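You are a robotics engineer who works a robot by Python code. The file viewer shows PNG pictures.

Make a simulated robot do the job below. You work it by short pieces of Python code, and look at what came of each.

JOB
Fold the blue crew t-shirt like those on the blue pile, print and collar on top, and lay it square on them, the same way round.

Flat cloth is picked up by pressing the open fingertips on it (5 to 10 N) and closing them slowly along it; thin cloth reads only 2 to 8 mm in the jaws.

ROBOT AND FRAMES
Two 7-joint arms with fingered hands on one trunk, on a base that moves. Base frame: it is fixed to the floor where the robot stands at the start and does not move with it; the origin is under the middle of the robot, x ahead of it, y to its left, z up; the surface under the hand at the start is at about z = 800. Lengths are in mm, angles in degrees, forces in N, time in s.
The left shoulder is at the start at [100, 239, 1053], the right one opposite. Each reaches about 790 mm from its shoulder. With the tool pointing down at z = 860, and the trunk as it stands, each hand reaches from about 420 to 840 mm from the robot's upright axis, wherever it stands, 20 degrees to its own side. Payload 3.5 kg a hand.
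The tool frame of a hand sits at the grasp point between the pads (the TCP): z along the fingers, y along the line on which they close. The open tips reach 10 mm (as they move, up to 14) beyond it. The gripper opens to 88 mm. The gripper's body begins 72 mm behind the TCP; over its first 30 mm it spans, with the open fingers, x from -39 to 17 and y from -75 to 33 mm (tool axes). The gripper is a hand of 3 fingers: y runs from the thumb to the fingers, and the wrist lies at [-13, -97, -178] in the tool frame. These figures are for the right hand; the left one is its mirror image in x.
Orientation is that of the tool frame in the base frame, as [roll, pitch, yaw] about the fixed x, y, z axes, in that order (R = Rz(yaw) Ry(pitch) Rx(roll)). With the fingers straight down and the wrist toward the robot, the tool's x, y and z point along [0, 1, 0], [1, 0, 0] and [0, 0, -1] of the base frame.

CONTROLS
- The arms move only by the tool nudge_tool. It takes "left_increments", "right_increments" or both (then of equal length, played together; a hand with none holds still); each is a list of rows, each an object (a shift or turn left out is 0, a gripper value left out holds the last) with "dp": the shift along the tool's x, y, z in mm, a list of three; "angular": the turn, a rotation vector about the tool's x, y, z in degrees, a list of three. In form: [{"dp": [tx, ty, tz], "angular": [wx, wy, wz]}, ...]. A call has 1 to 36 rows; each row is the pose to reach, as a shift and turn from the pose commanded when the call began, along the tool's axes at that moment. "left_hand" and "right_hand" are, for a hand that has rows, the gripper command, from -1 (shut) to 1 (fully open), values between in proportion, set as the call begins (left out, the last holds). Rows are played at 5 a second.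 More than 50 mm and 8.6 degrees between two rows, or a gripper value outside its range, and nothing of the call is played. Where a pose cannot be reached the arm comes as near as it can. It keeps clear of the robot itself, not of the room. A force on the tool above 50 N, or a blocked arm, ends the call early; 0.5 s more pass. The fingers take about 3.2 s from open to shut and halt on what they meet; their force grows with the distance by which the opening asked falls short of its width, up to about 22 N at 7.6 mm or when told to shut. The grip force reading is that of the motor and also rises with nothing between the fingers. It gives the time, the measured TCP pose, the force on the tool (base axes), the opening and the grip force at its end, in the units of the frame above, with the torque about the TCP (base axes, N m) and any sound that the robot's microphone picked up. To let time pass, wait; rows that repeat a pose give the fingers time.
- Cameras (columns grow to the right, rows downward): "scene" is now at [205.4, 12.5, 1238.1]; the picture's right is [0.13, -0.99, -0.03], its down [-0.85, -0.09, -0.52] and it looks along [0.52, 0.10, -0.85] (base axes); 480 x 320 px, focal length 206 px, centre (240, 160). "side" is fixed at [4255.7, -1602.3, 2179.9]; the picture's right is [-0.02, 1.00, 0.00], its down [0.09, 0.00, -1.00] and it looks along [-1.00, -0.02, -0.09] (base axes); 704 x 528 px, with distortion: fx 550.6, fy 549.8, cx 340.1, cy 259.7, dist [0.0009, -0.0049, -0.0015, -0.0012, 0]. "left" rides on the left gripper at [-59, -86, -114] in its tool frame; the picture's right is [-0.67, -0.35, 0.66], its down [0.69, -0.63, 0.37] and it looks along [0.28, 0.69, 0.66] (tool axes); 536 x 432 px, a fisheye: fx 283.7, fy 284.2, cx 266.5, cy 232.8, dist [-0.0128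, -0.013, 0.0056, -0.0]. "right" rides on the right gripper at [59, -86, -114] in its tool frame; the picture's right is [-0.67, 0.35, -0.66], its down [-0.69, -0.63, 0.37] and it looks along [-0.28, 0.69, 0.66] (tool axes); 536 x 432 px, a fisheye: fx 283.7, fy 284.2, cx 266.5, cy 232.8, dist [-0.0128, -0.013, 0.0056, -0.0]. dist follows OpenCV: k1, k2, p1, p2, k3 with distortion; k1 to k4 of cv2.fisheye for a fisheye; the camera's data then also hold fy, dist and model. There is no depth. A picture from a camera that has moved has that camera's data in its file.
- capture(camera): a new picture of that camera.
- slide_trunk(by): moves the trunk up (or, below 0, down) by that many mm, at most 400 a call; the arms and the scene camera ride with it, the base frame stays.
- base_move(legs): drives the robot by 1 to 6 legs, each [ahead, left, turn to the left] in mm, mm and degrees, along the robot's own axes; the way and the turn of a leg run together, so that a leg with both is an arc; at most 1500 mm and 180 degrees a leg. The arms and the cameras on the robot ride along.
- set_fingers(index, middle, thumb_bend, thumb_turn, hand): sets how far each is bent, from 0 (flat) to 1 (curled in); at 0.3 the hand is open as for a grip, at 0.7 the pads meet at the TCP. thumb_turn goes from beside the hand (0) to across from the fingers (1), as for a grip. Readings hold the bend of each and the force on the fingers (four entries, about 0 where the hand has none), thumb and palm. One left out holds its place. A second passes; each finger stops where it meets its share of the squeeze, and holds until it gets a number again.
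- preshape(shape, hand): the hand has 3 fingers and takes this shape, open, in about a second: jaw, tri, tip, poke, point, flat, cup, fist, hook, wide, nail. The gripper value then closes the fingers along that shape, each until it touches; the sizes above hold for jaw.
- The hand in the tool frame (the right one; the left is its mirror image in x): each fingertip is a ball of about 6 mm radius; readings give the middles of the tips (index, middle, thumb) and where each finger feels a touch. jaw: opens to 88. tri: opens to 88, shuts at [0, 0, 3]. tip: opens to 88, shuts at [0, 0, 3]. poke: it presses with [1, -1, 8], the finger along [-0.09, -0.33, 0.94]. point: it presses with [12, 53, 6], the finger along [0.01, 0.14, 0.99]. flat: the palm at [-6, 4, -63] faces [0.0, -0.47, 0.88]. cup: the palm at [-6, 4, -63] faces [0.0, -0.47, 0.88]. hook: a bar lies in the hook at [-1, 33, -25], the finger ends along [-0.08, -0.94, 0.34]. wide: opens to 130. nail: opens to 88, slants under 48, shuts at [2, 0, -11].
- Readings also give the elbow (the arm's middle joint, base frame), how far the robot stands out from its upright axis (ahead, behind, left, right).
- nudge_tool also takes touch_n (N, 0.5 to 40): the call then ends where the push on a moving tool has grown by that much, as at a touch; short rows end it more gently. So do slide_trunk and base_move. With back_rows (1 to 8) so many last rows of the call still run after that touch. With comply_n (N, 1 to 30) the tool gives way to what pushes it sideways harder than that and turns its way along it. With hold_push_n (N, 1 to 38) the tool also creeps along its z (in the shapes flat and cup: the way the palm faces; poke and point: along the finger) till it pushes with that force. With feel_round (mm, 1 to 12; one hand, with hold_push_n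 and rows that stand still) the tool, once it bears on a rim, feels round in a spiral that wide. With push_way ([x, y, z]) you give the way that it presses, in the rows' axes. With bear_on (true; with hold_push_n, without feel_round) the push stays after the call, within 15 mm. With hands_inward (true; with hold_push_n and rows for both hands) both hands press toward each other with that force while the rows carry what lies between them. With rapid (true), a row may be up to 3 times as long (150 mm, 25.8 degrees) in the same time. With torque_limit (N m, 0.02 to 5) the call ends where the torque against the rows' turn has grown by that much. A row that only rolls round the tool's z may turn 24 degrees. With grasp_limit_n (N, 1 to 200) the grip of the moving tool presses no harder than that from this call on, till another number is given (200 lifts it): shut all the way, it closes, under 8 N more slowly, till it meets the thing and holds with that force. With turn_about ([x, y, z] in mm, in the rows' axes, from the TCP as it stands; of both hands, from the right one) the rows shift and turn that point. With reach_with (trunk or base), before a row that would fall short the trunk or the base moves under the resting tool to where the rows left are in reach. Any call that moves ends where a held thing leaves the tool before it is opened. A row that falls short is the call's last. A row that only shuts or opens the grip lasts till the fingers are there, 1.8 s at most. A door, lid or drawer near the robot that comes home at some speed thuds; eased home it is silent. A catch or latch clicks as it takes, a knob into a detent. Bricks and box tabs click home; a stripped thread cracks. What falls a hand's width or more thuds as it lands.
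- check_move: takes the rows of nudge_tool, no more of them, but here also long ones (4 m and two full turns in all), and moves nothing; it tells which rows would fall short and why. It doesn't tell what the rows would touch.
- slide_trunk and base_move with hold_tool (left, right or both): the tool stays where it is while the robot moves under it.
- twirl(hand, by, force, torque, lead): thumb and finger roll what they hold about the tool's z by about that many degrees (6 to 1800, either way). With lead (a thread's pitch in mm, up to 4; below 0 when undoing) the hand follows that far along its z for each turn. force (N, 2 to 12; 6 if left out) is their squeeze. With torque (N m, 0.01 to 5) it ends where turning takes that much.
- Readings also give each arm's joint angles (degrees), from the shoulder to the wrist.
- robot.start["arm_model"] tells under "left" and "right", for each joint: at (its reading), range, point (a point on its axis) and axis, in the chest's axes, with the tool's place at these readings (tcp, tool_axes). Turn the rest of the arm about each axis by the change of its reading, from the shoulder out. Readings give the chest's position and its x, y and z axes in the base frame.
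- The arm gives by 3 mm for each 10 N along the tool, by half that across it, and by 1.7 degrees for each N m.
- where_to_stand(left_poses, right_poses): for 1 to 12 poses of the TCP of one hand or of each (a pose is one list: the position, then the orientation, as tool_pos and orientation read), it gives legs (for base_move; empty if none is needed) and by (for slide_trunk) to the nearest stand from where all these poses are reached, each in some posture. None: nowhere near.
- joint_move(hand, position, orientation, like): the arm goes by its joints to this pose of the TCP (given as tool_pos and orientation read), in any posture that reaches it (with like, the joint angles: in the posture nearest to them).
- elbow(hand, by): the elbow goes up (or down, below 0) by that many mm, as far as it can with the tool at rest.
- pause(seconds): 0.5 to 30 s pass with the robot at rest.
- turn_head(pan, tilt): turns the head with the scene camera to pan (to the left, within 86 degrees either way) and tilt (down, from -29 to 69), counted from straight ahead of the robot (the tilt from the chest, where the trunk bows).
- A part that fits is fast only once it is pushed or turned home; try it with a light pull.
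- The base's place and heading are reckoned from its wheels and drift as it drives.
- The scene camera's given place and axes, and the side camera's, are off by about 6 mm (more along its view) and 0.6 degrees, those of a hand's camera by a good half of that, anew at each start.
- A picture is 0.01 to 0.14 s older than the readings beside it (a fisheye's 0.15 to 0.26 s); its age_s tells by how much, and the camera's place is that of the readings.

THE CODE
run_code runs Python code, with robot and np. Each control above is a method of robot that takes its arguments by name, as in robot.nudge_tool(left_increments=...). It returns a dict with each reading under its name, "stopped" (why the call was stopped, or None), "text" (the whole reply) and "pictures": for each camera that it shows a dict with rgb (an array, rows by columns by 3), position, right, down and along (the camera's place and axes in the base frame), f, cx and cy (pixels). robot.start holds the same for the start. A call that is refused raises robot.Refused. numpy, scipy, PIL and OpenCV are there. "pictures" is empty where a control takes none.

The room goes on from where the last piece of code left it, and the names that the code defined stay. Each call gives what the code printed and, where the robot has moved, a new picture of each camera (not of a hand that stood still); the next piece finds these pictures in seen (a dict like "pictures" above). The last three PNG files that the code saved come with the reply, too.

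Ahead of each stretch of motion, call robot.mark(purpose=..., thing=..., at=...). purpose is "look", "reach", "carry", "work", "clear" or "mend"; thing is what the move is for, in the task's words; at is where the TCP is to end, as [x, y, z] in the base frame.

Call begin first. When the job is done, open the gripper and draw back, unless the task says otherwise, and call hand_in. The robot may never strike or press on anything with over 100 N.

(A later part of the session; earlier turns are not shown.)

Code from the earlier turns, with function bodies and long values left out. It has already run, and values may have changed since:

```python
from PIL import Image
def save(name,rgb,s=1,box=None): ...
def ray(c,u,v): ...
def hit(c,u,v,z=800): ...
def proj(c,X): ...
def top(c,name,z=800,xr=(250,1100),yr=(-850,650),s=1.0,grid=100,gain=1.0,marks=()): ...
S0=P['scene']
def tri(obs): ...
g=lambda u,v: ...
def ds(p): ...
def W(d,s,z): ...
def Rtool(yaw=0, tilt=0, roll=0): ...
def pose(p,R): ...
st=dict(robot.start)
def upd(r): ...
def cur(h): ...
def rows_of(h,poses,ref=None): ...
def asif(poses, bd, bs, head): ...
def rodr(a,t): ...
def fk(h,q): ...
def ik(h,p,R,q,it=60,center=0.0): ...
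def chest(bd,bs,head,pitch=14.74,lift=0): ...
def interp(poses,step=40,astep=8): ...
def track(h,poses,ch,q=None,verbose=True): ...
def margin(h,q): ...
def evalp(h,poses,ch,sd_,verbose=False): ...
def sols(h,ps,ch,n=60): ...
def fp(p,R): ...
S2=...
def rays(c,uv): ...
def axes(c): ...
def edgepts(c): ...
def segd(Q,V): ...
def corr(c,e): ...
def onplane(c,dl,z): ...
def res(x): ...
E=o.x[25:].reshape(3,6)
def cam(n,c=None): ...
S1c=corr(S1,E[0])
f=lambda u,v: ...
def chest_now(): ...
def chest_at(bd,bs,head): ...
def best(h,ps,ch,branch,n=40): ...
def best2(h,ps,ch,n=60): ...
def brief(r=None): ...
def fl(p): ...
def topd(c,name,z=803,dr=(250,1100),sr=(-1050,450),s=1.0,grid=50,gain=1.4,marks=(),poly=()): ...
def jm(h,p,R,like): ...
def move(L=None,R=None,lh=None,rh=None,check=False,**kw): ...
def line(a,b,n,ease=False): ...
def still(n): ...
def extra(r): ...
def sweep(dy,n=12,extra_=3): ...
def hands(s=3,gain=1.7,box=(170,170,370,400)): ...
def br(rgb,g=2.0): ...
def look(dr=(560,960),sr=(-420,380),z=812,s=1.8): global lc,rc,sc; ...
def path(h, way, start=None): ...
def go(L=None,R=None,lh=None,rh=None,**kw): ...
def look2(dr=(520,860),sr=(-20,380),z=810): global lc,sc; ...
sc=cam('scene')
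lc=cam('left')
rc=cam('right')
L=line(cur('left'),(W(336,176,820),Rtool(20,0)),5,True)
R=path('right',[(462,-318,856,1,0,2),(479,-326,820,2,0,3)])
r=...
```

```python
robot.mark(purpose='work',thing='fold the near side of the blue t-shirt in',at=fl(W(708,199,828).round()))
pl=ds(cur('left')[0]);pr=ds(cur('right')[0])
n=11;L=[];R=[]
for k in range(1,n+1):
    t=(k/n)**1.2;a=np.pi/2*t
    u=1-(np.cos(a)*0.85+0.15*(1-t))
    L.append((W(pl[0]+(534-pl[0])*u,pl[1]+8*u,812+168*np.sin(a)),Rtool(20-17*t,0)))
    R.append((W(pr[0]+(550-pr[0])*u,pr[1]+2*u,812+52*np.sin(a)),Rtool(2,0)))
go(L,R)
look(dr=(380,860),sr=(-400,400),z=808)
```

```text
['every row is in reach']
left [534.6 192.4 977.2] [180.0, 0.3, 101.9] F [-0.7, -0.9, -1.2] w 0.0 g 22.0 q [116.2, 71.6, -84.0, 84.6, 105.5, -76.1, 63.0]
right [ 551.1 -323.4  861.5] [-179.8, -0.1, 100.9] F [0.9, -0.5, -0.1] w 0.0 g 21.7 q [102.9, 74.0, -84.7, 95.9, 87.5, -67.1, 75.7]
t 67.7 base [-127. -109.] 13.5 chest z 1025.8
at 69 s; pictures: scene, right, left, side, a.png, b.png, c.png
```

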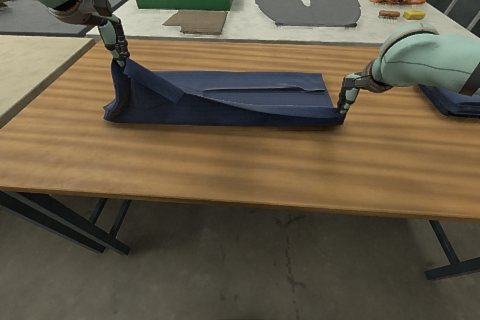

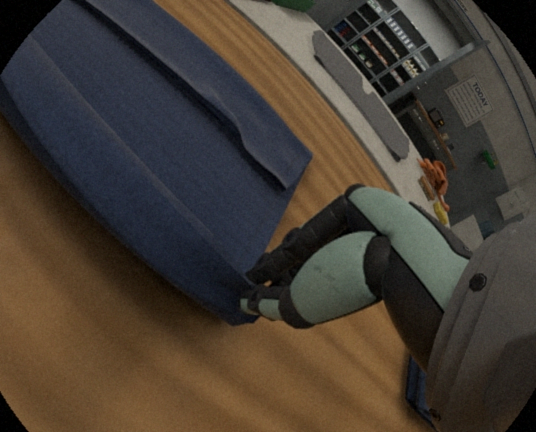

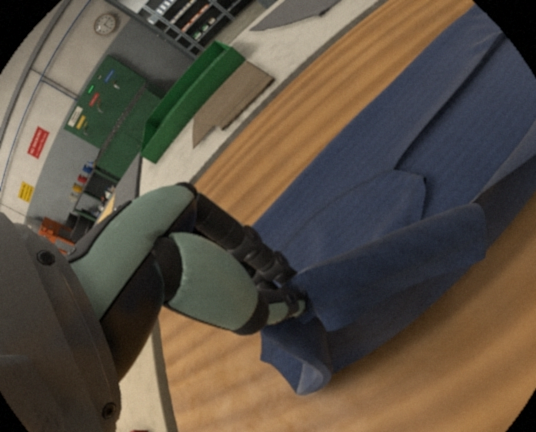

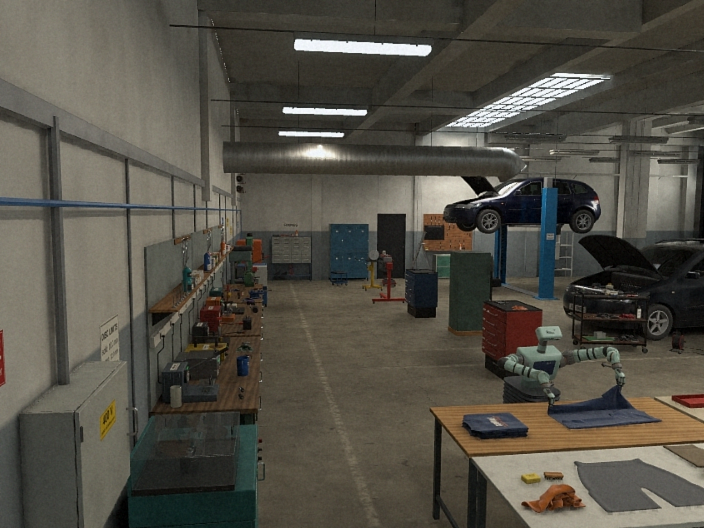

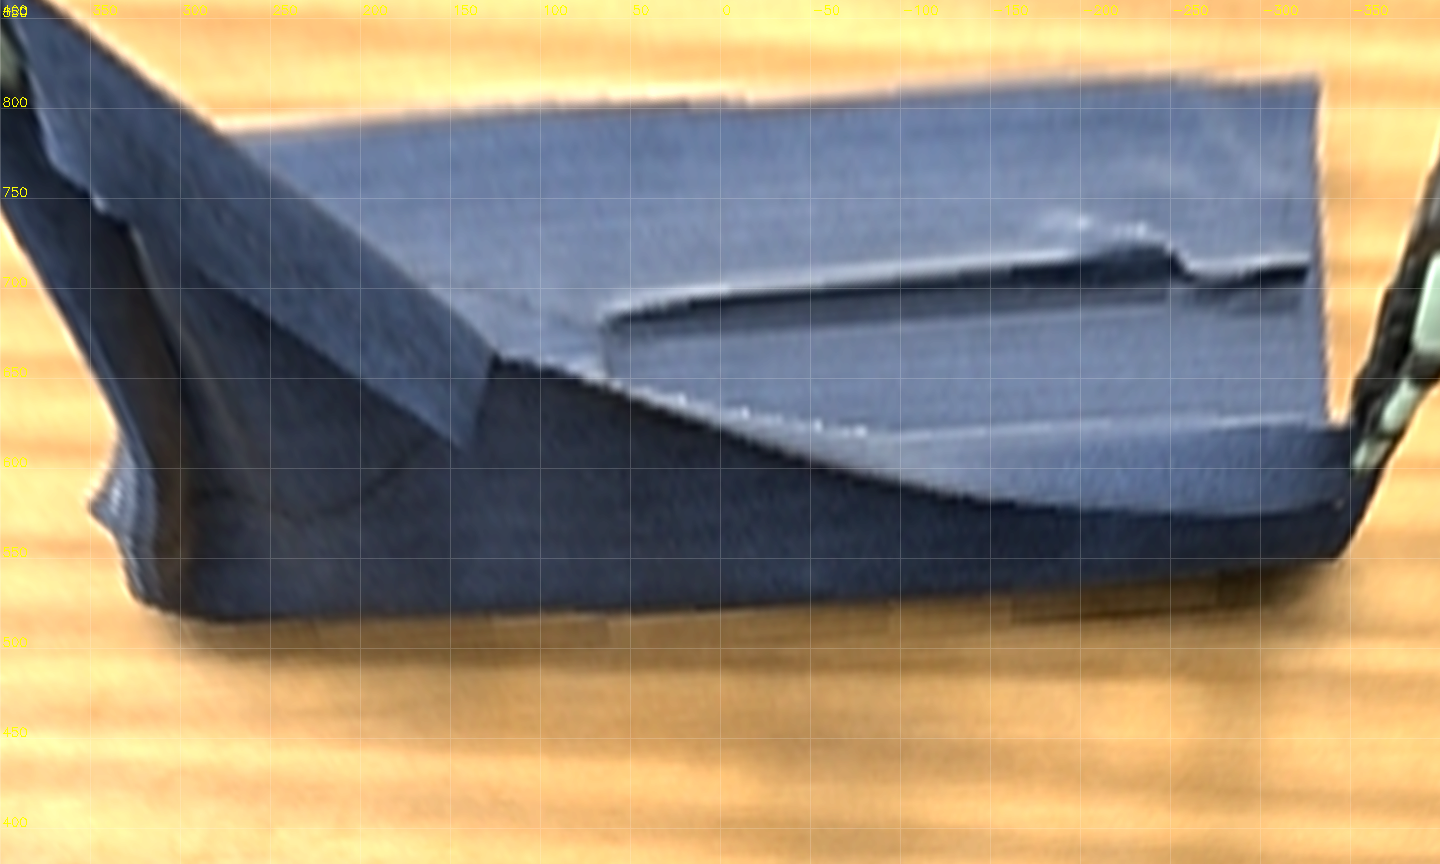

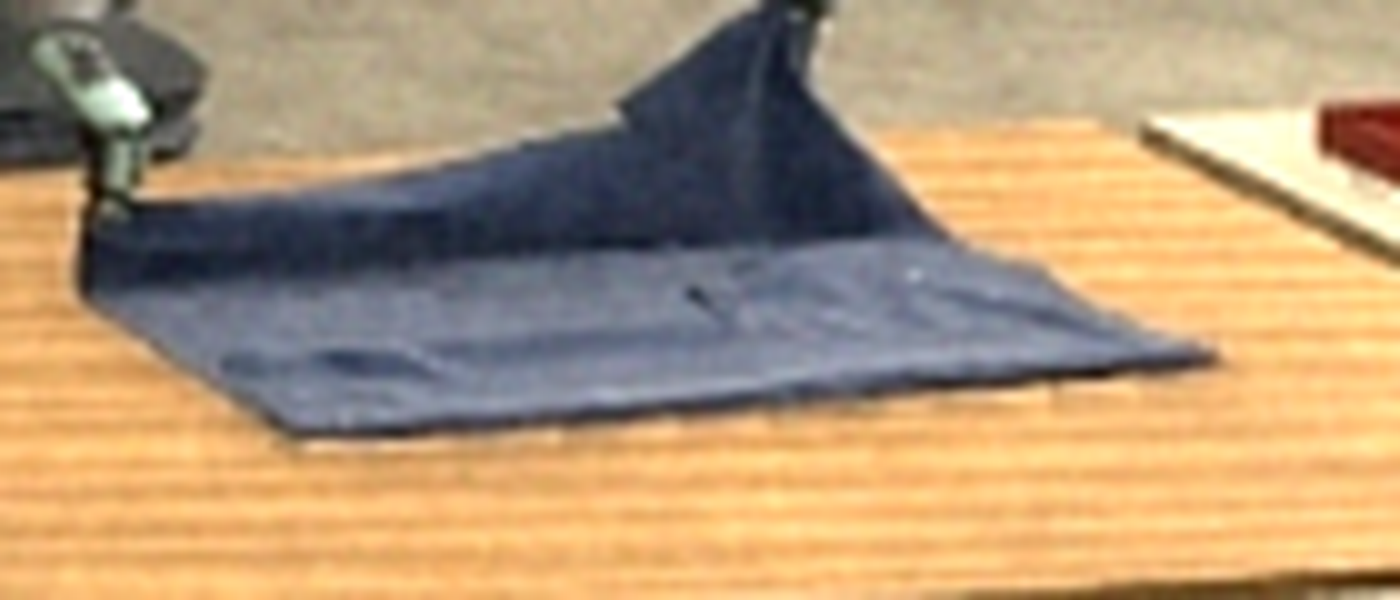

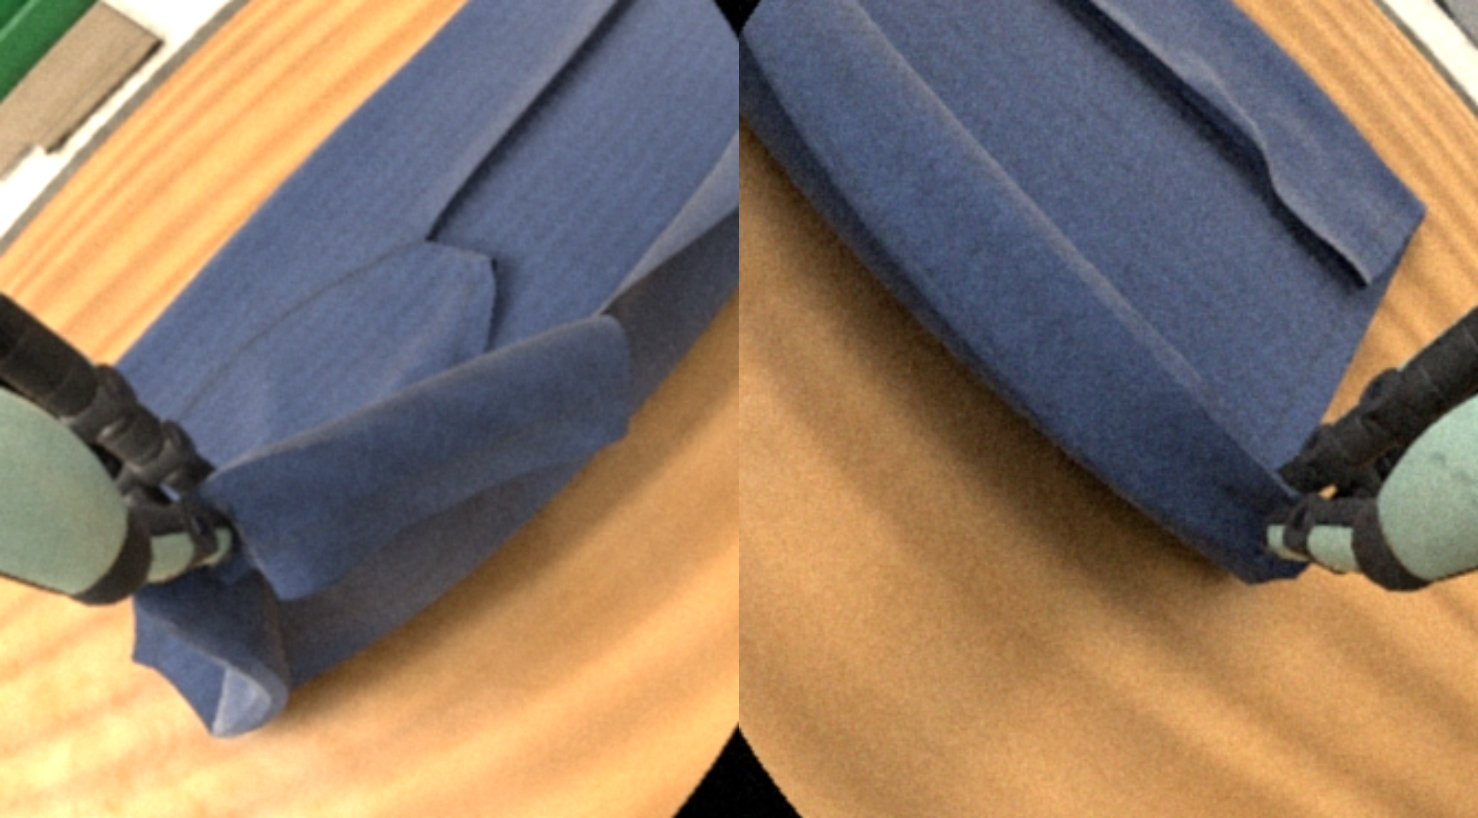

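```python
r=upd(robot.base_move(legs=[[195,5,-10]],hold_tool='both'));brief(r)
pl=ds(cur('left')[0]);pr=ds(cur('right')[0])
n=10;L=[];R=[]
for k in range(1,n+1):
    t=k/n;a=np.radians(75)*t
    L.append((W(pl[0]+158*np.sin(a),pl[1]+7*t,815+(pl[2]-815)*np.cos(a)*(1-0.1*t)),Rtool(3-18*t,-5*t)))
    R.append((W(pr[0]+38*np.sin(a),pr[1]+1*t,820+(pr[2]-820)*np.cos(a)),Rtool(2,0)))
go(L,R)
look(dr=(440,860),sr=(-400,400),z=808)
```

```text
left [530.9 194.8 976.9] [179.9, 0.4, 102.3] F [0.7, -1.8, -0.8] w 0.0 g 22.1 q [124.2, 119.9, -85.9, 138.0, 111.0, -87.3, 82.0]
right [ 548.9 -320.6  860.9] [-180.0, 0.4, 101.1] F [1.2, -0.5, 0.7] w 0.0 g 22.7 q [106.7, 78.4, -85.9, 133.7, 81.3, -80.0, 104.2]
t 73.0 base [  65. -105.] 3.2 chest z 1027.1
['every row is in reach']
left [683.3 201.3 853.1] [-175.2, 0.0, 84.3] F [-0.9, -3.1, 0.6] w 0.0 g 21.6 q [107.0, 94.0, -97.3, 102.9, 102.3, -52.4, 40.7]
right [ 586.2 -320.2  830.5] [-180.0, -0.1, 101.1] F [-0.3, 0.7, 0.8] w 0.0 g 21.9 q [101.9, 73.6, -86.1, 125.1, 75.9, -75.2, 100.1]
t 76.3 base [  65. -105.] 3.2 chest z 1026.7
at 77 s; pictures: scene, right, left, side, a.png, b.png, c.png
```

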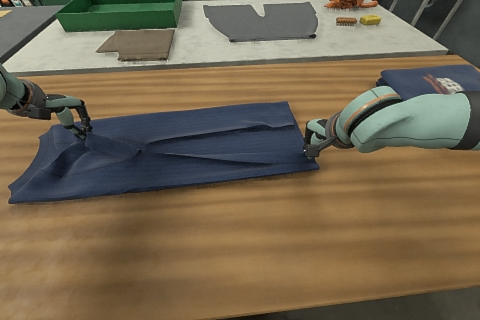

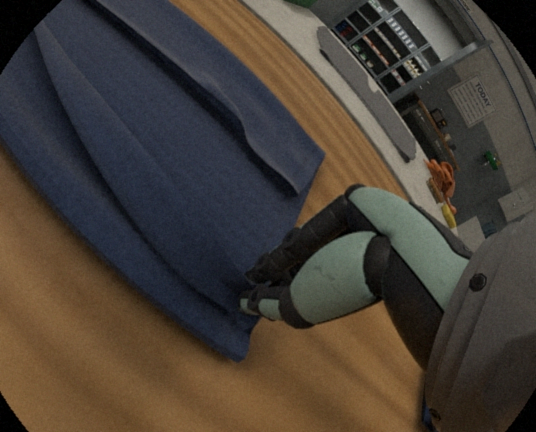

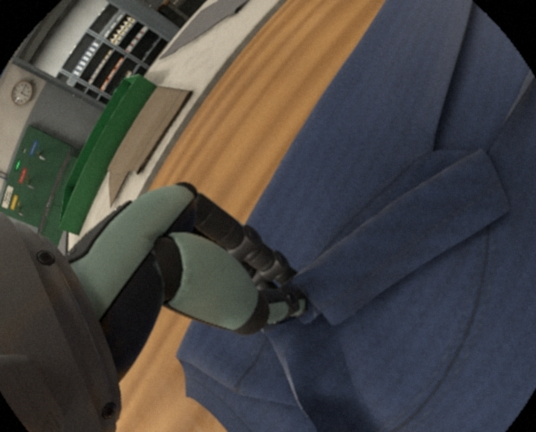

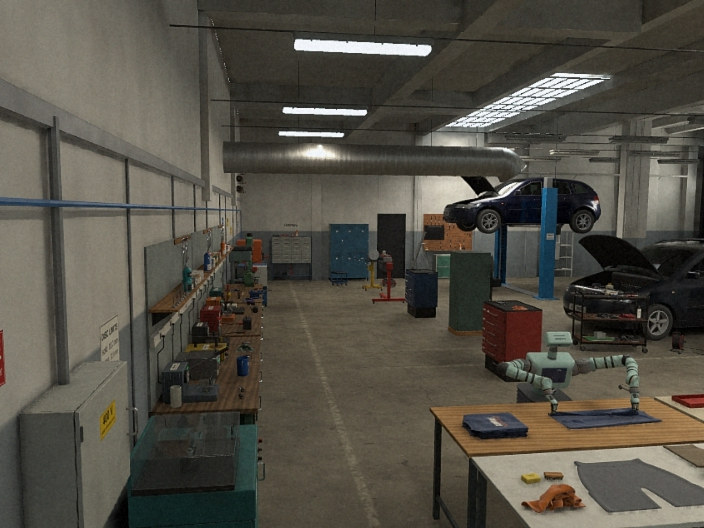

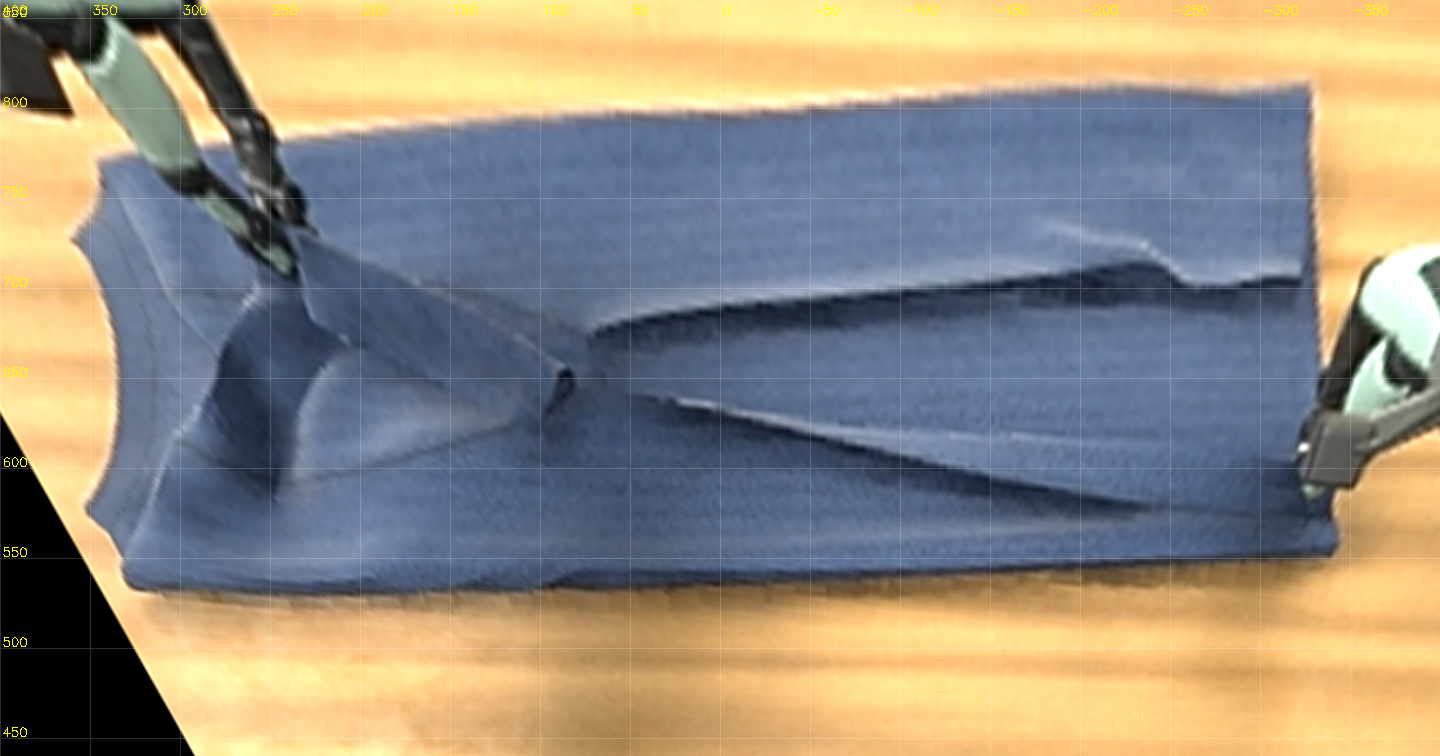

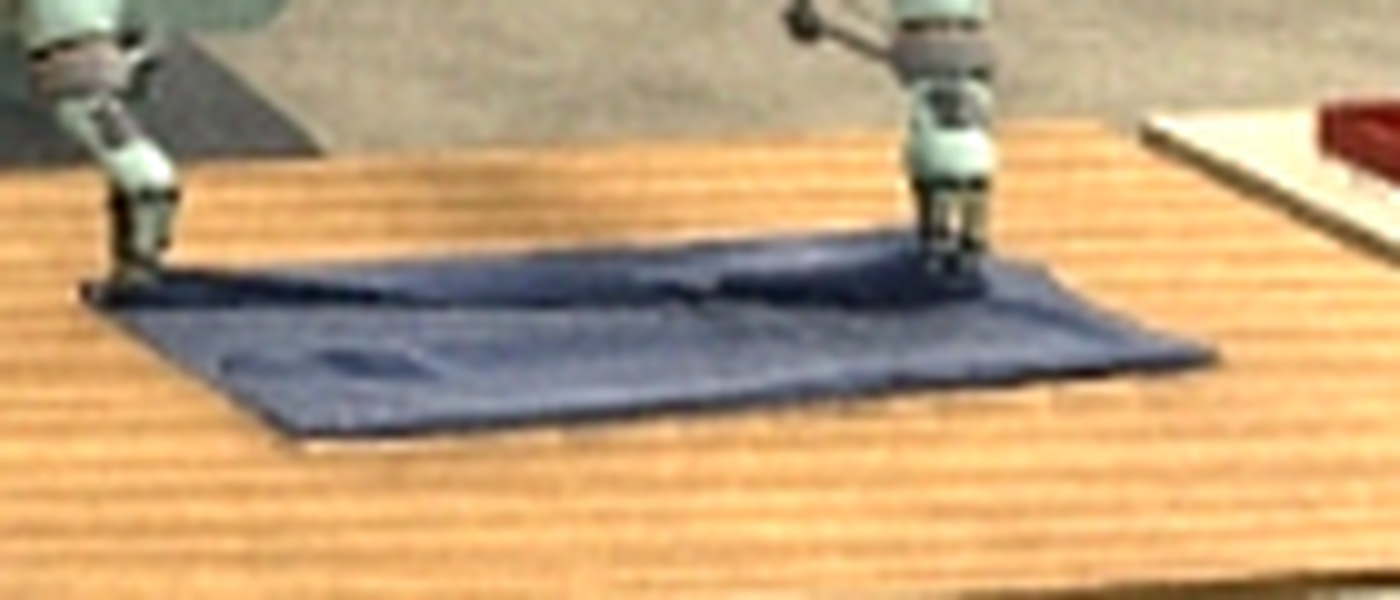

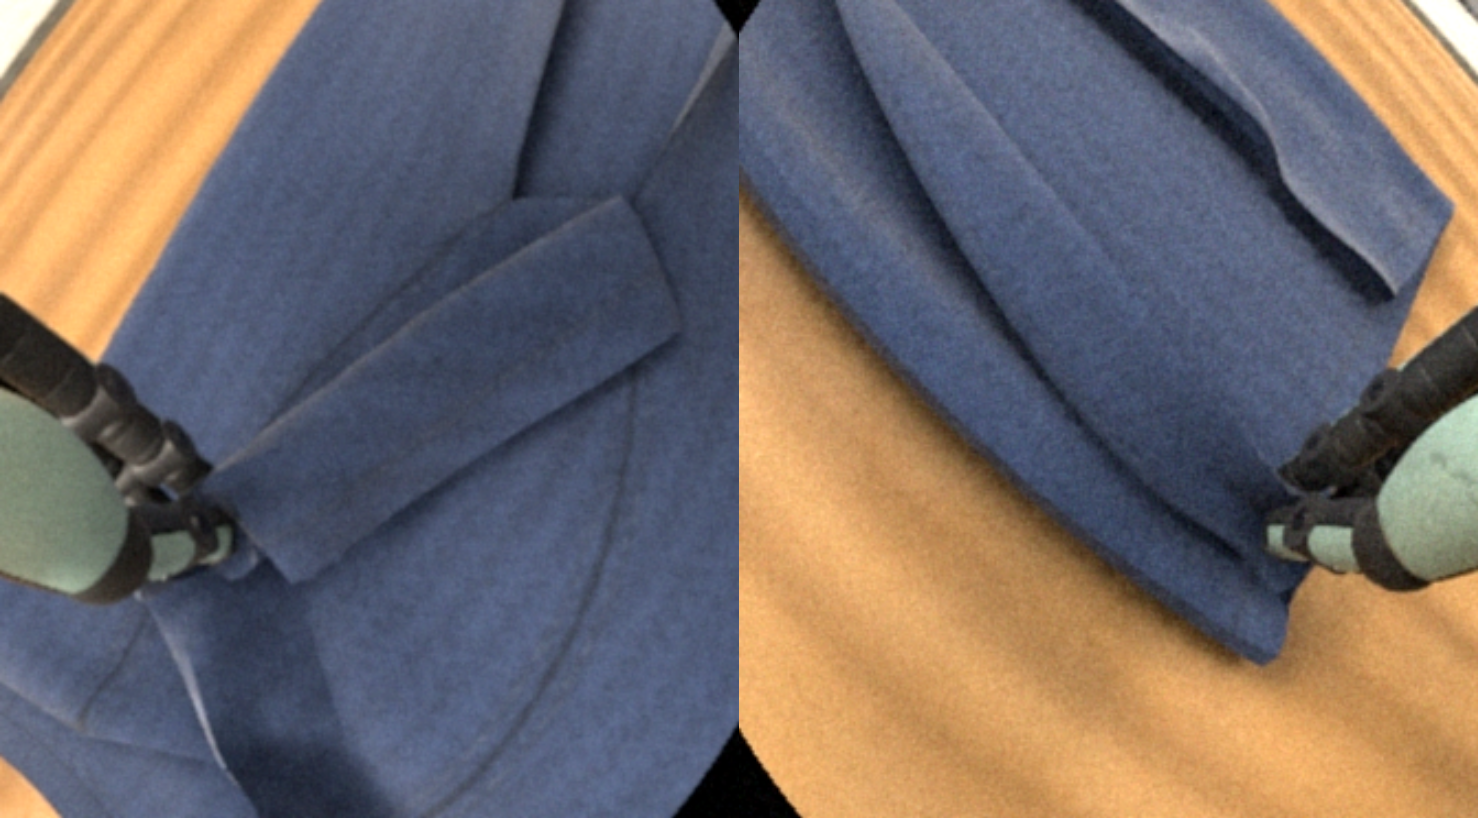

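```python
L=path('left',[(682,201,838,-15,0,1),(682,201,828,-15,4,1),(684,201,827,-15,7,2),(700,199,829,-15,12,3),(780,186,831,-15,14,7),(790,184,842,-15,14,1),(780,180,872,-15,10,2)])
R=path('right',[(585,-320,823,2,3,2),(587,-320,821,2,6,2),(603,-318,823,2,11,3),(686,-310,825,2,14,7),(696,-310,838,2,14,1),(690,-312,868,2,10,2)])
go(L,R,lh=0.0,rh=0.0)
look(dr=(440,860),sr=(-400,400),z=808)
```

```text
['every row is in reach']
left [780.2 179.5 872.1] [170.2, 0.0, 83.9] F [0.6, -0.8, -2.0] w 44.1 g 0.1 q [106.4, 83.7, -97.6, 88.5, 93.4, -35.6, 37.2]
right [ 689.3 -311.7  867.5] [170.1, 0.0, 101.2] F [0.9, 0.0, -0.5] w 43.7 g 0.0 q [103.6, 65.3, -83.7, 107.1, 69.7, -68.3, 91.9]
t 80.6 base [  65. -105.] 3.2 chest z 1027.1
at 81 s; pictures: scene, right, left, side, a.png, b.png, c.png
```

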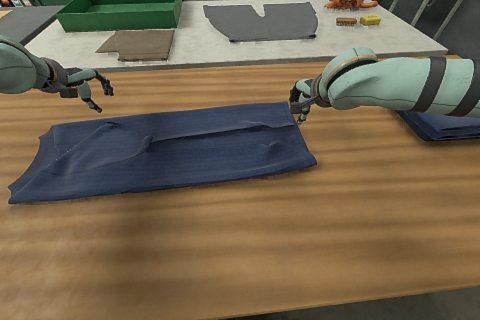

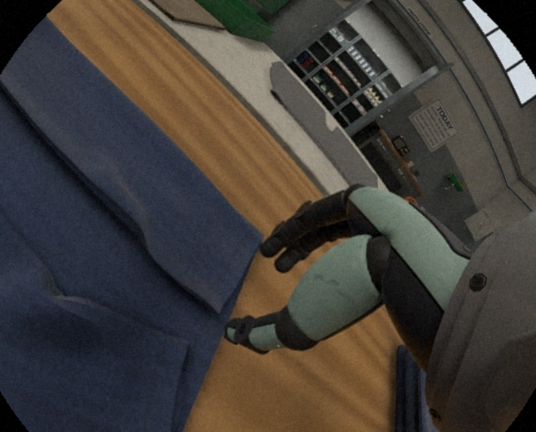

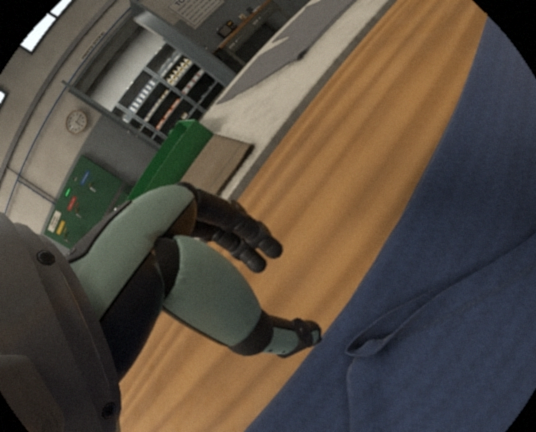

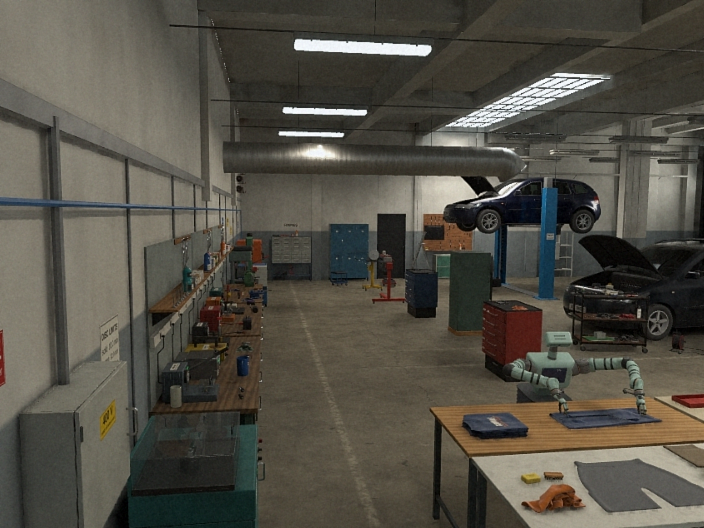

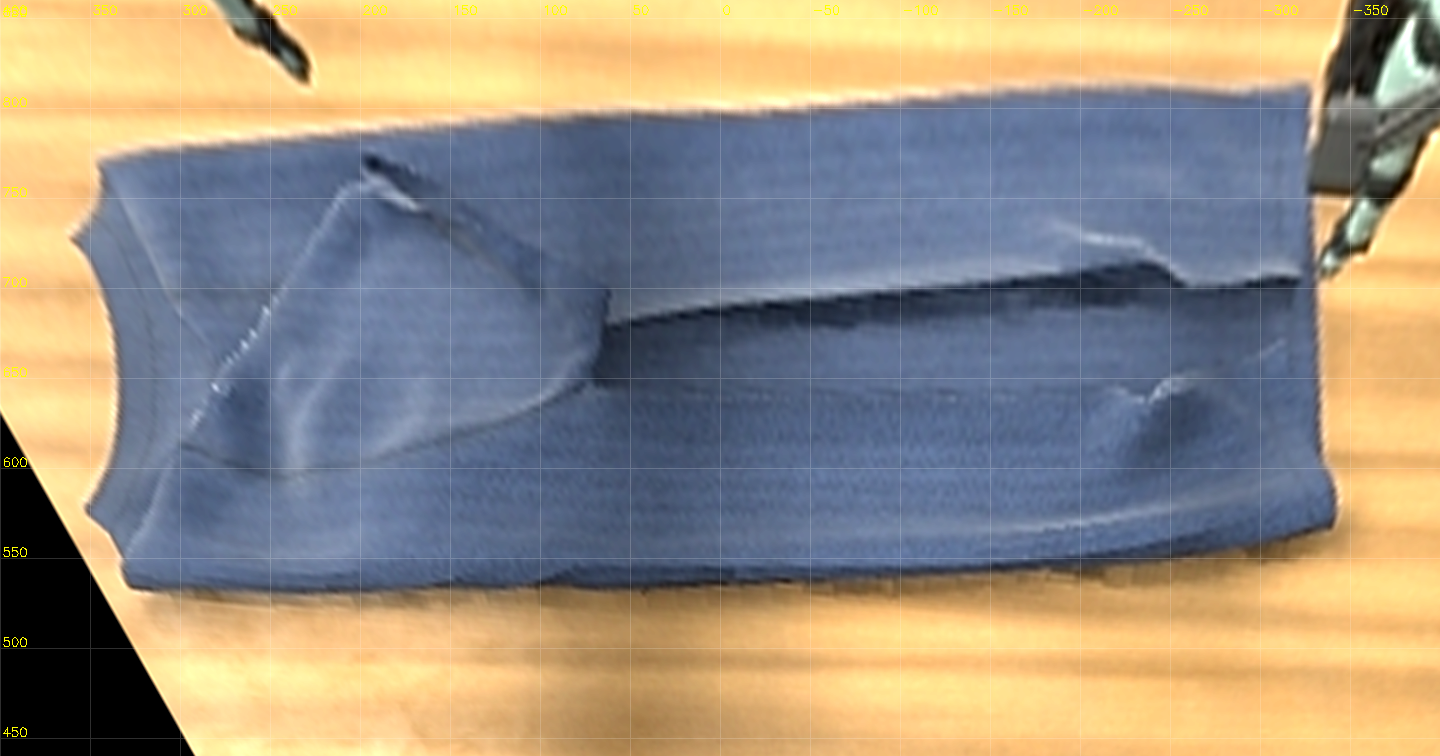

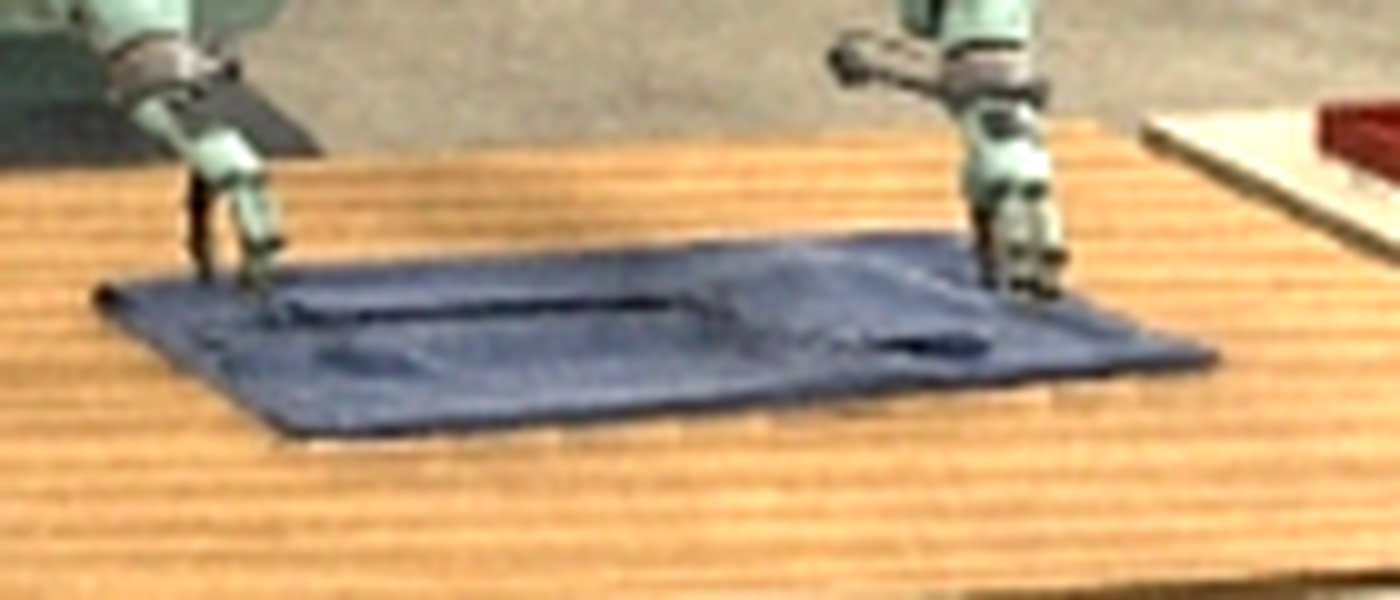

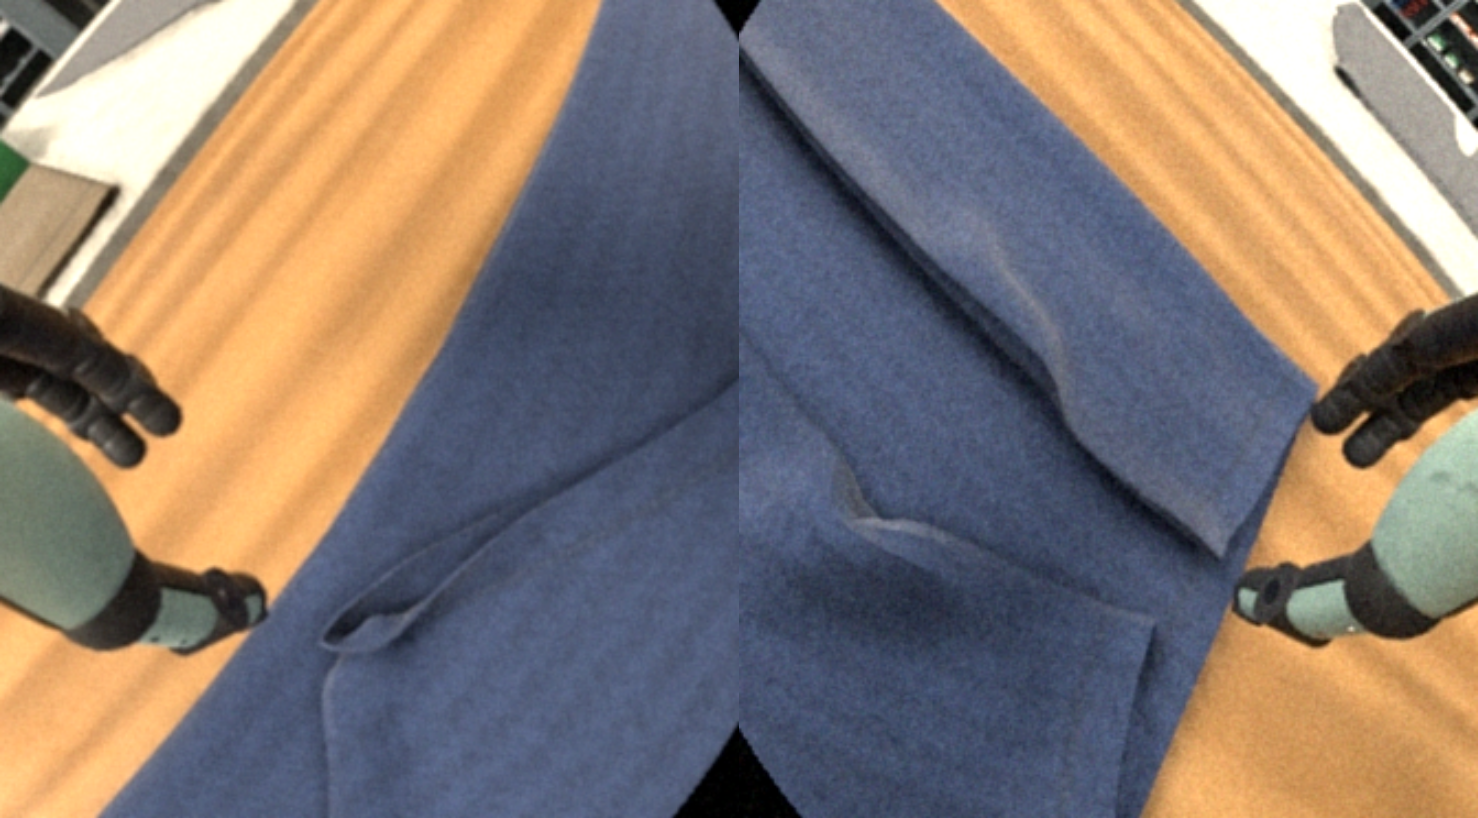

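```python
print('leg foot',ds(hit(S1c,777/3,638/3,0)).round(),ds(hit(corr(S2,E[0]),428,238,0)).round(), ds(hit(corr(S0,E[0]),1303/3,752/3,0)).round(),'left',ds(hit(corr(S0,E[0]),438/3,778/3,0)).round(),ds(hit(corr(S0,E[0]),360/3,782/3,0)).round())
print('table end',ds(hit(S1c,597/3,201/3,801)).round(),ds(hit(S1c,890/3,335/3,801)).round(),'left end',ds(hit(corr(S0,E[0]),250/3,130/3,801)).round())
def wts(Ls,Rs):
    r=robot.where_to_stand(left_poses=[fp(W(*a[:3]),Rtool(*a[3:])) for a in Ls],right_poses=[fp(W(*a[:3]),Rtool(*a[3:])) for a in Rs])
    l=r['legs']
    if l is None: return None
    x,y,h=st['robot x, y, heading']
    for a,b,t in l:
        x+=a*np.cos(np.radians(h))-b*np.sin(np.radians(h));y+=a*np.sin(np.radians(h))+b*np.cos(np.radians(h));h+=t
    return ds([x,y,0]).round()[:2].tolist(),round(h,1),r['by']
print('lay cfg1',wts([(842,-990,1200,-90,55),(842,-850,1130,-90,40),(842,-670,885,-90,25)],[(648,-990,1200,90,45),(648,-850,1130,90,20),(648,-670,885,90,-10)]))
print('lay cfg2',wts([(842,-990,1200,-90,55),(842,-850,1130,-90,40),(842,-670,885,-90,25)],[(648,-990,1200,-90,45),(648,-850,1130,-90,40),(648,-670,885,-90,25)]))
print('lay start cfg1',wts([(842,-990,1200,-90,55)],[(648,-990,1200,90,45)]))
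print('collar end cfg1',wts([(842,-965,885,-90,20)],[(648,-965,885,90,0)]))
print('hem cfg1',wts([(785,-300,811,-87,0),(778,-140,1075,-87,20),(770,90,850,-87,0)],[(597,-310,811,93,0),(590,-150,1075,93,20),(580,80,850,93,10)]))
print('hem cfg3',wts([(597,-310,811,-87,0),(590,-150,1075,-87,20),(580,80,850,-87,0)],[(785,-300,811,93,0),(778,-140,1075,93,20),(770,90,850,93,10)]))
```

```text
leg foot [  332. -1038.     0.] [  335. -1048.     0.] [  333. -1030.     0.] left [344. 532.   0.] [342. 675.  -0.]
table end [ 1033. -1096.   801.] [  376. -1098.   801.] left end [1037.  589.  801.]
lay cfg1 None
lay cfg2 None
lay start cfg1 ([464.0, -1353.0], 18.2, 100.0)
collar end cfg1 ([145.0, -792.0], -11.8, 0.0)
hem cfg1 ([206.0, -195.0], 3.2, 0.0)
hem cfg3 ([214.0, -121.0], 18.2, 0.0)
at 81 s; pictures: scene, side
```

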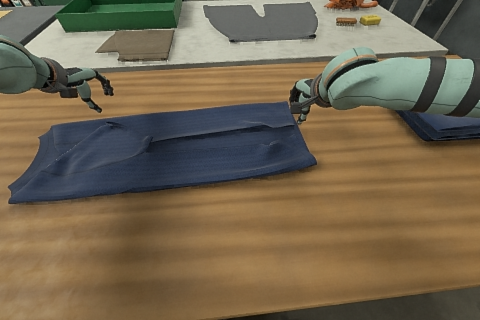

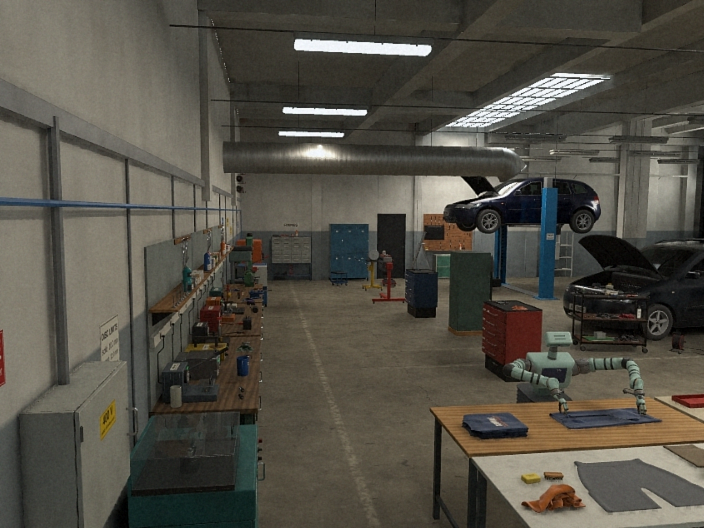

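```python
def PS(l): return [(W(*a[:3]),Rtool(*a[3:])) for a in l]
def chk(Ls,Rs,stand):
    r=robot.check_move(left_increments=rows_of('left',asif(PS(Ls),*stand)),right_increments=rows_of('right',asif(PS(Rs),*stand)))
    print(stand,[l for l in r['text'].split('\n') if 'fingertips' not in l])
HL=[(830,-50,900,-50,0),(778,-288,870,-87,0),(778,-288,812,-87,0),(775,-240,950,-87,0),(770,-110,1050,-87,0),(765,-10,930,-87,0),(762,30,835,-87,0),(758,120,835,-87,-14)]
HR=[(700,-330,900,45,0),(600,-295,870,93,0),(600,-295,812,93,0),(597,-247,950,93,0),(590,-117,1050,93,0),(585,-17,930,93,0),(583,23,835,93,0),(578,113,835,93,14)]
for stand in [(175,-150,-3),(175,-120,3),(150,-150,-8)]:
    chk(HL,HR,stand)
    ch=chest_at(*stand)
track('left',PS(HL),chest_at(175,-150,-3));track('right',PS(HR),chest_at(175,-150,-3))
CL=[(830,-600,900,-50,0),(825,-750,870,-90,0),(825,-800,1050,-90,25),(825,-990,1200,-90,55),(825,-850,1130,-90,40),(825,-670,885,-90,25)]
CR=[(700,-900,900,45,0),(665,-750,870,90,0),(665,-800,1050,90,20),(665,-990,1200,90,45),(665,-850,1130,90,20),(665,-670,885,90,-10)]
for stand in [(170,-780,-12),(180,-760,-8),(180,-740,-15)]:
    chk(CL,CR,stand)
track('left',PS(CL),chest_at(170,-780,-12));_=track('right',PS(CR),chest_at(170,-780,-12))
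```

```text
(175, -150, -3) ['every row is in reach']
(175, -120, 3) ['every row is in reach']
(150, -150, -8) ["right hand would fall short: row 8 (row 8: the arm would meet the robot's body; short by 79.0 mm and 13.0 degrees; no clear posture reaches the last pose from here; it does with the base 71.0 mm ahead and 71.0 to the left; it does with the tool turned by [28.0, 12.0, 0.0] degrees about the base axes; with reach_with the robot looks for a place from which the rows are in reach)"]
    left [830. -50. 900.] [107.  79. -87.  96. 117. -54.  15.] err 0 0 elbow [ 575.  234. 1105.]
    left [ 778. -288.  870.] [102.  41. -71.  74. 123. -67.  -6.] err 0 0 elbow [ 647.   61. 1038.]
    left [ 778. -288.  812.] [ 95.  38. -70.  73. 117. -63.  -9.] err 0 0 elbow [ 645.   60. 1001.]
    left [ 775. -240.  950.] [102.  48. -60.  79. 128. -82.   1.] err 0 0 elbow [ 642.   98. 1059.]
    left [ 770. -110. 1050.] [ 102.   65.  -47.   82.  146. -104.    6.] err 0 0 elbow [ 614.  178. 1089.]
    left [765. -10. 930.] [ 72.  76. -31.  95. 141. -97. -10.] err 0 0 elbow [ 563.  261. 1015.]
    left [762.  30. 835.] [ 53.  74. -24.  95. 134. -90. -22.] err 0 0 elbow [533. 283. 965.]
    left [758. 120. 835.] [  51.   82.  -24.   93.  135. -101.  -22.] err 0 0 elbow [515. 302. 995.]
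    right [ 700. -330.  900.] [107.  64. -78. 107. 109. -58.  28.] err 0 0 elbow [ 450. -623. 1091.]
    right [ 600. -295.  870.] [ 93.  61. -65. 113. 133. -72. -17.] err 0 0 elbow [ 454. -627. 1036.]
    right [ 600. -295.  812.] [ 86.  59. -66. 113. 125. -69. -20.] err 0 0 elbow [ 453. -626.  999.]
    right [ 597. -247.  950.] [102.  54. -59. 110. 138. -81.  -3.] err 0 0 elbow [ 484. -591. 1065.]
    right [ 590. -117. 1050.] [118.  31. -53.  92. 139. -90.  14.] err 0 0 elbow [ 534. -467. 1116.]
    right [585. -17. 930.] [108.  12. -59.  87. 116. -81.  15.] err 0 0 elbow [ 551. -386. 1035.]
    right [583.  23. 835.] [100.   3. -65.  81. 103. -73.  10.] err 0 0 elbow [ 541. -352.  976.]
    right [578. 113. 835.] [ 97.  -9. -63.  68.  97. -57.  -2.] err 0 0 elbow [ 520. -298.  953.]
(170, -780, -12) ["right hand would fall short: row 6 (row 6: the arm would meet the robot's body; short by 43.0 mm and 4.0 degrees; no clear posture reaches the last pose from here; it does with the base 71.0 mm ahead and 71.0 to the left; it does with the tool turned by [14.0, 6.0, 0.0] degrees about the base axes; with reach_with the robot looks for a place from which the rows are in reach)"]
(180, -760, -8) ['every row is in reach']
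(180, -740, -15) ["right hand would fall short: row 6 (row 6: the arm would meet the robot's body; short by 19.0 mm and 2.0 degrees; no clear posture reaches the last pose from here; it does with the base 71.0 mm ahead and 71.0 to the left; it does with the tool turned by [13.0, 7.0, 0.0] degrees about the base axes; with reach_with the robot looks for a place from which the rows are in reach)"]
    left [ 830. -600.  900.] [101. 104. -88. 100. 130. -53.  -3.] err 0 0 elbow [ 535. -367. 1113.]
    left [ 825. -750.  870.] [ 92.  78. -72.  85. 143. -70. -30.] err 0 0 elbow [ 629. -456. 1061.]
    left [ 825. -800. 1050.] [ 84.  69. -31.  78. 147. -84. -16.] err 0 0 elbow [ 642. -477. 1035.]
    left [ 825. -990. 1200.] [ 98.  33.  -8.  60. 118. -72. -16.] err 0 0 elbow [ 666. -661. 1031.]
    left [ 825. -850. 1130.] [ 84.  47.  -1.  73. 129. -96.  -2.] err 0 0 elbow [ 666. -568.  993.]
    left [ 825. -670.  885.] [  47.   51.   16.   81.  137. -114.  -17.] err 0 0 elbow [ 587. -461.  872.]
    right [ 700. -900.  900.] [110.  40. -76.  94. 106. -62.  31.] err 0 0 elbow [  458. -1200.  1077.]
    right [ 665. -750.  870.] [104.  11. -63.  70. 124. -79. -12.] err 0 0 elbow [  503. -1072.  1012.]
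    right [ 665. -800. 1050.] [104.  18. -35.  73. 135. -93.  -6.] err 0 0 elbow [  497. -1113.  1029.]
    right [ 665. -990. 1200.] [ 104.   23.    5.   57.  153. -125.    6.] err 0 0 elbow [  484. -1154.  1047.]
    right [ 665. -850. 1130.] [ 108.   12.  -11.   64.  137. -123.   10.] err 0 0 elbow [  502. -1083.  1051.]
    right [ 665. -670.  885.] [ 111.  -14.  -45.   43.  110. -100.   -6.] err 0 0 elbow [ 487. -941. 1017.]
at 81 s; pictures: scene, side
```

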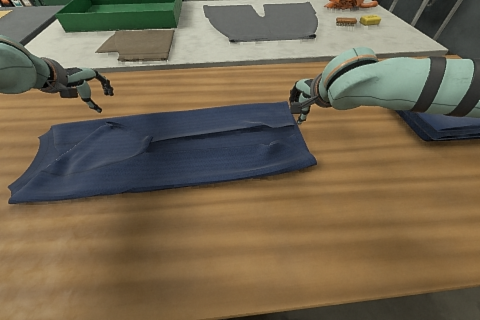

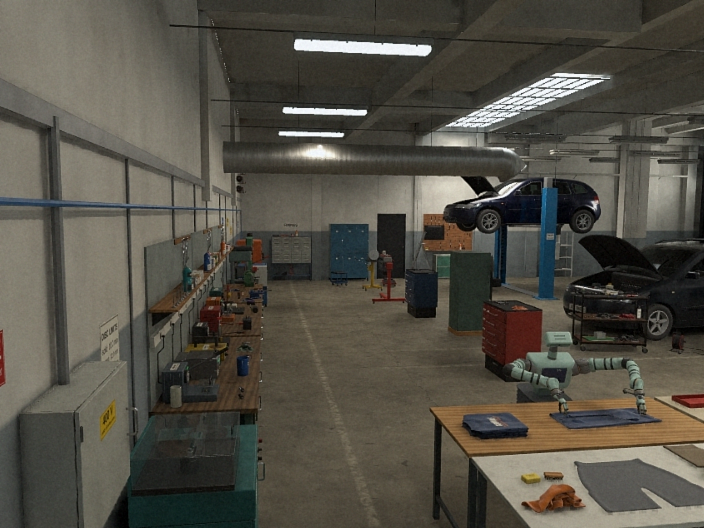

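```python
def leg_to(bd,bs,head):
    x,y,h=st['robot x, y, heading'];dv=W(bd,bs,0)-[x,y,0];t=head-h
    a=np.radians(h+t/2);k=1 if abs(t)<0.1 else np.radians(t/2)/np.sin(np.radians(t/2))
    return [float(k*(dv[0]*np.cos(a)+dv[1]*np.sin(a))),float(k*(-dv[0]*np.sin(a)+dv[1]*np.cos(a))),float(t)]
robot.mark(purpose='reach',thing='hem of the blue t-shirt',at=fl(W(778,-288,812).round()))
lg=leg_to(172,-135,3.2);lg[2]=0.0
r=upd(robot.base_move(legs=[lg]));brief(r)
L=line(cur('left'),(W(780,-283,868),Rtool(-87,0)),16,True)
R=line(cur('right'),(W(600,-292,868),Rtool(93,0)),15,True)
go(L,R)
sc=cam('scene');lc=cam('left');rc=cam('right')
Image.fromarray(np.hstack([topd(c,None,dr=(520,860),sr=(-400,-180),s=2.2,gain=1.9,z=808) for c in (sc,lc,rc)])).save('a.png')
topd(sc,'b.png',dr=(450,900),sr=(-420,420),s=1.7,gain=1.7,z=806)
```

```text
left [885.4 151.4 872. ] [170.2, 0.0, 83.9] F [-1.0, -2.6, -1.1] w 44.1 g 0.1 q [106.4, 83.7, -97.7, 88.6, 93.1, -35.5, 37.5]
right [ 795.3 -339.6  868.6] [170.0, 0.0, 101.3] F [0.7, -0.3, 0.2] w 43.7 g 0.0 q [103.6, 65.4, -83.7, 107.1, 69.8, -68.3, 91.9]
t 82.8 base [ 169. -135.] 3.3 chest z 1027.1
['every row is in reach']
left [ 780.7 -282.9  866.6] [-179.8, -0.2, 12.2] F [0.1, -0.9, -0.8] w 44.1 g 0.0 q [109.5, 27.4, -78.7, 59.0, 132.5, -65.3, -15.3]
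right [ 600.5 -292.3  868. ] [179.8, 0.0, -168.1] F [1.3, -0.1, 0.5] w 43.7 g 0.1 q [97.6, 76.0, -74.5, 120.1, 137.0, -62.9, -24.4]
t 87.2 base [ 169. -135.] 3.3 chest z 1027.1
at 87 s; pictures: scene, right, left, side, a.png, b.png
```

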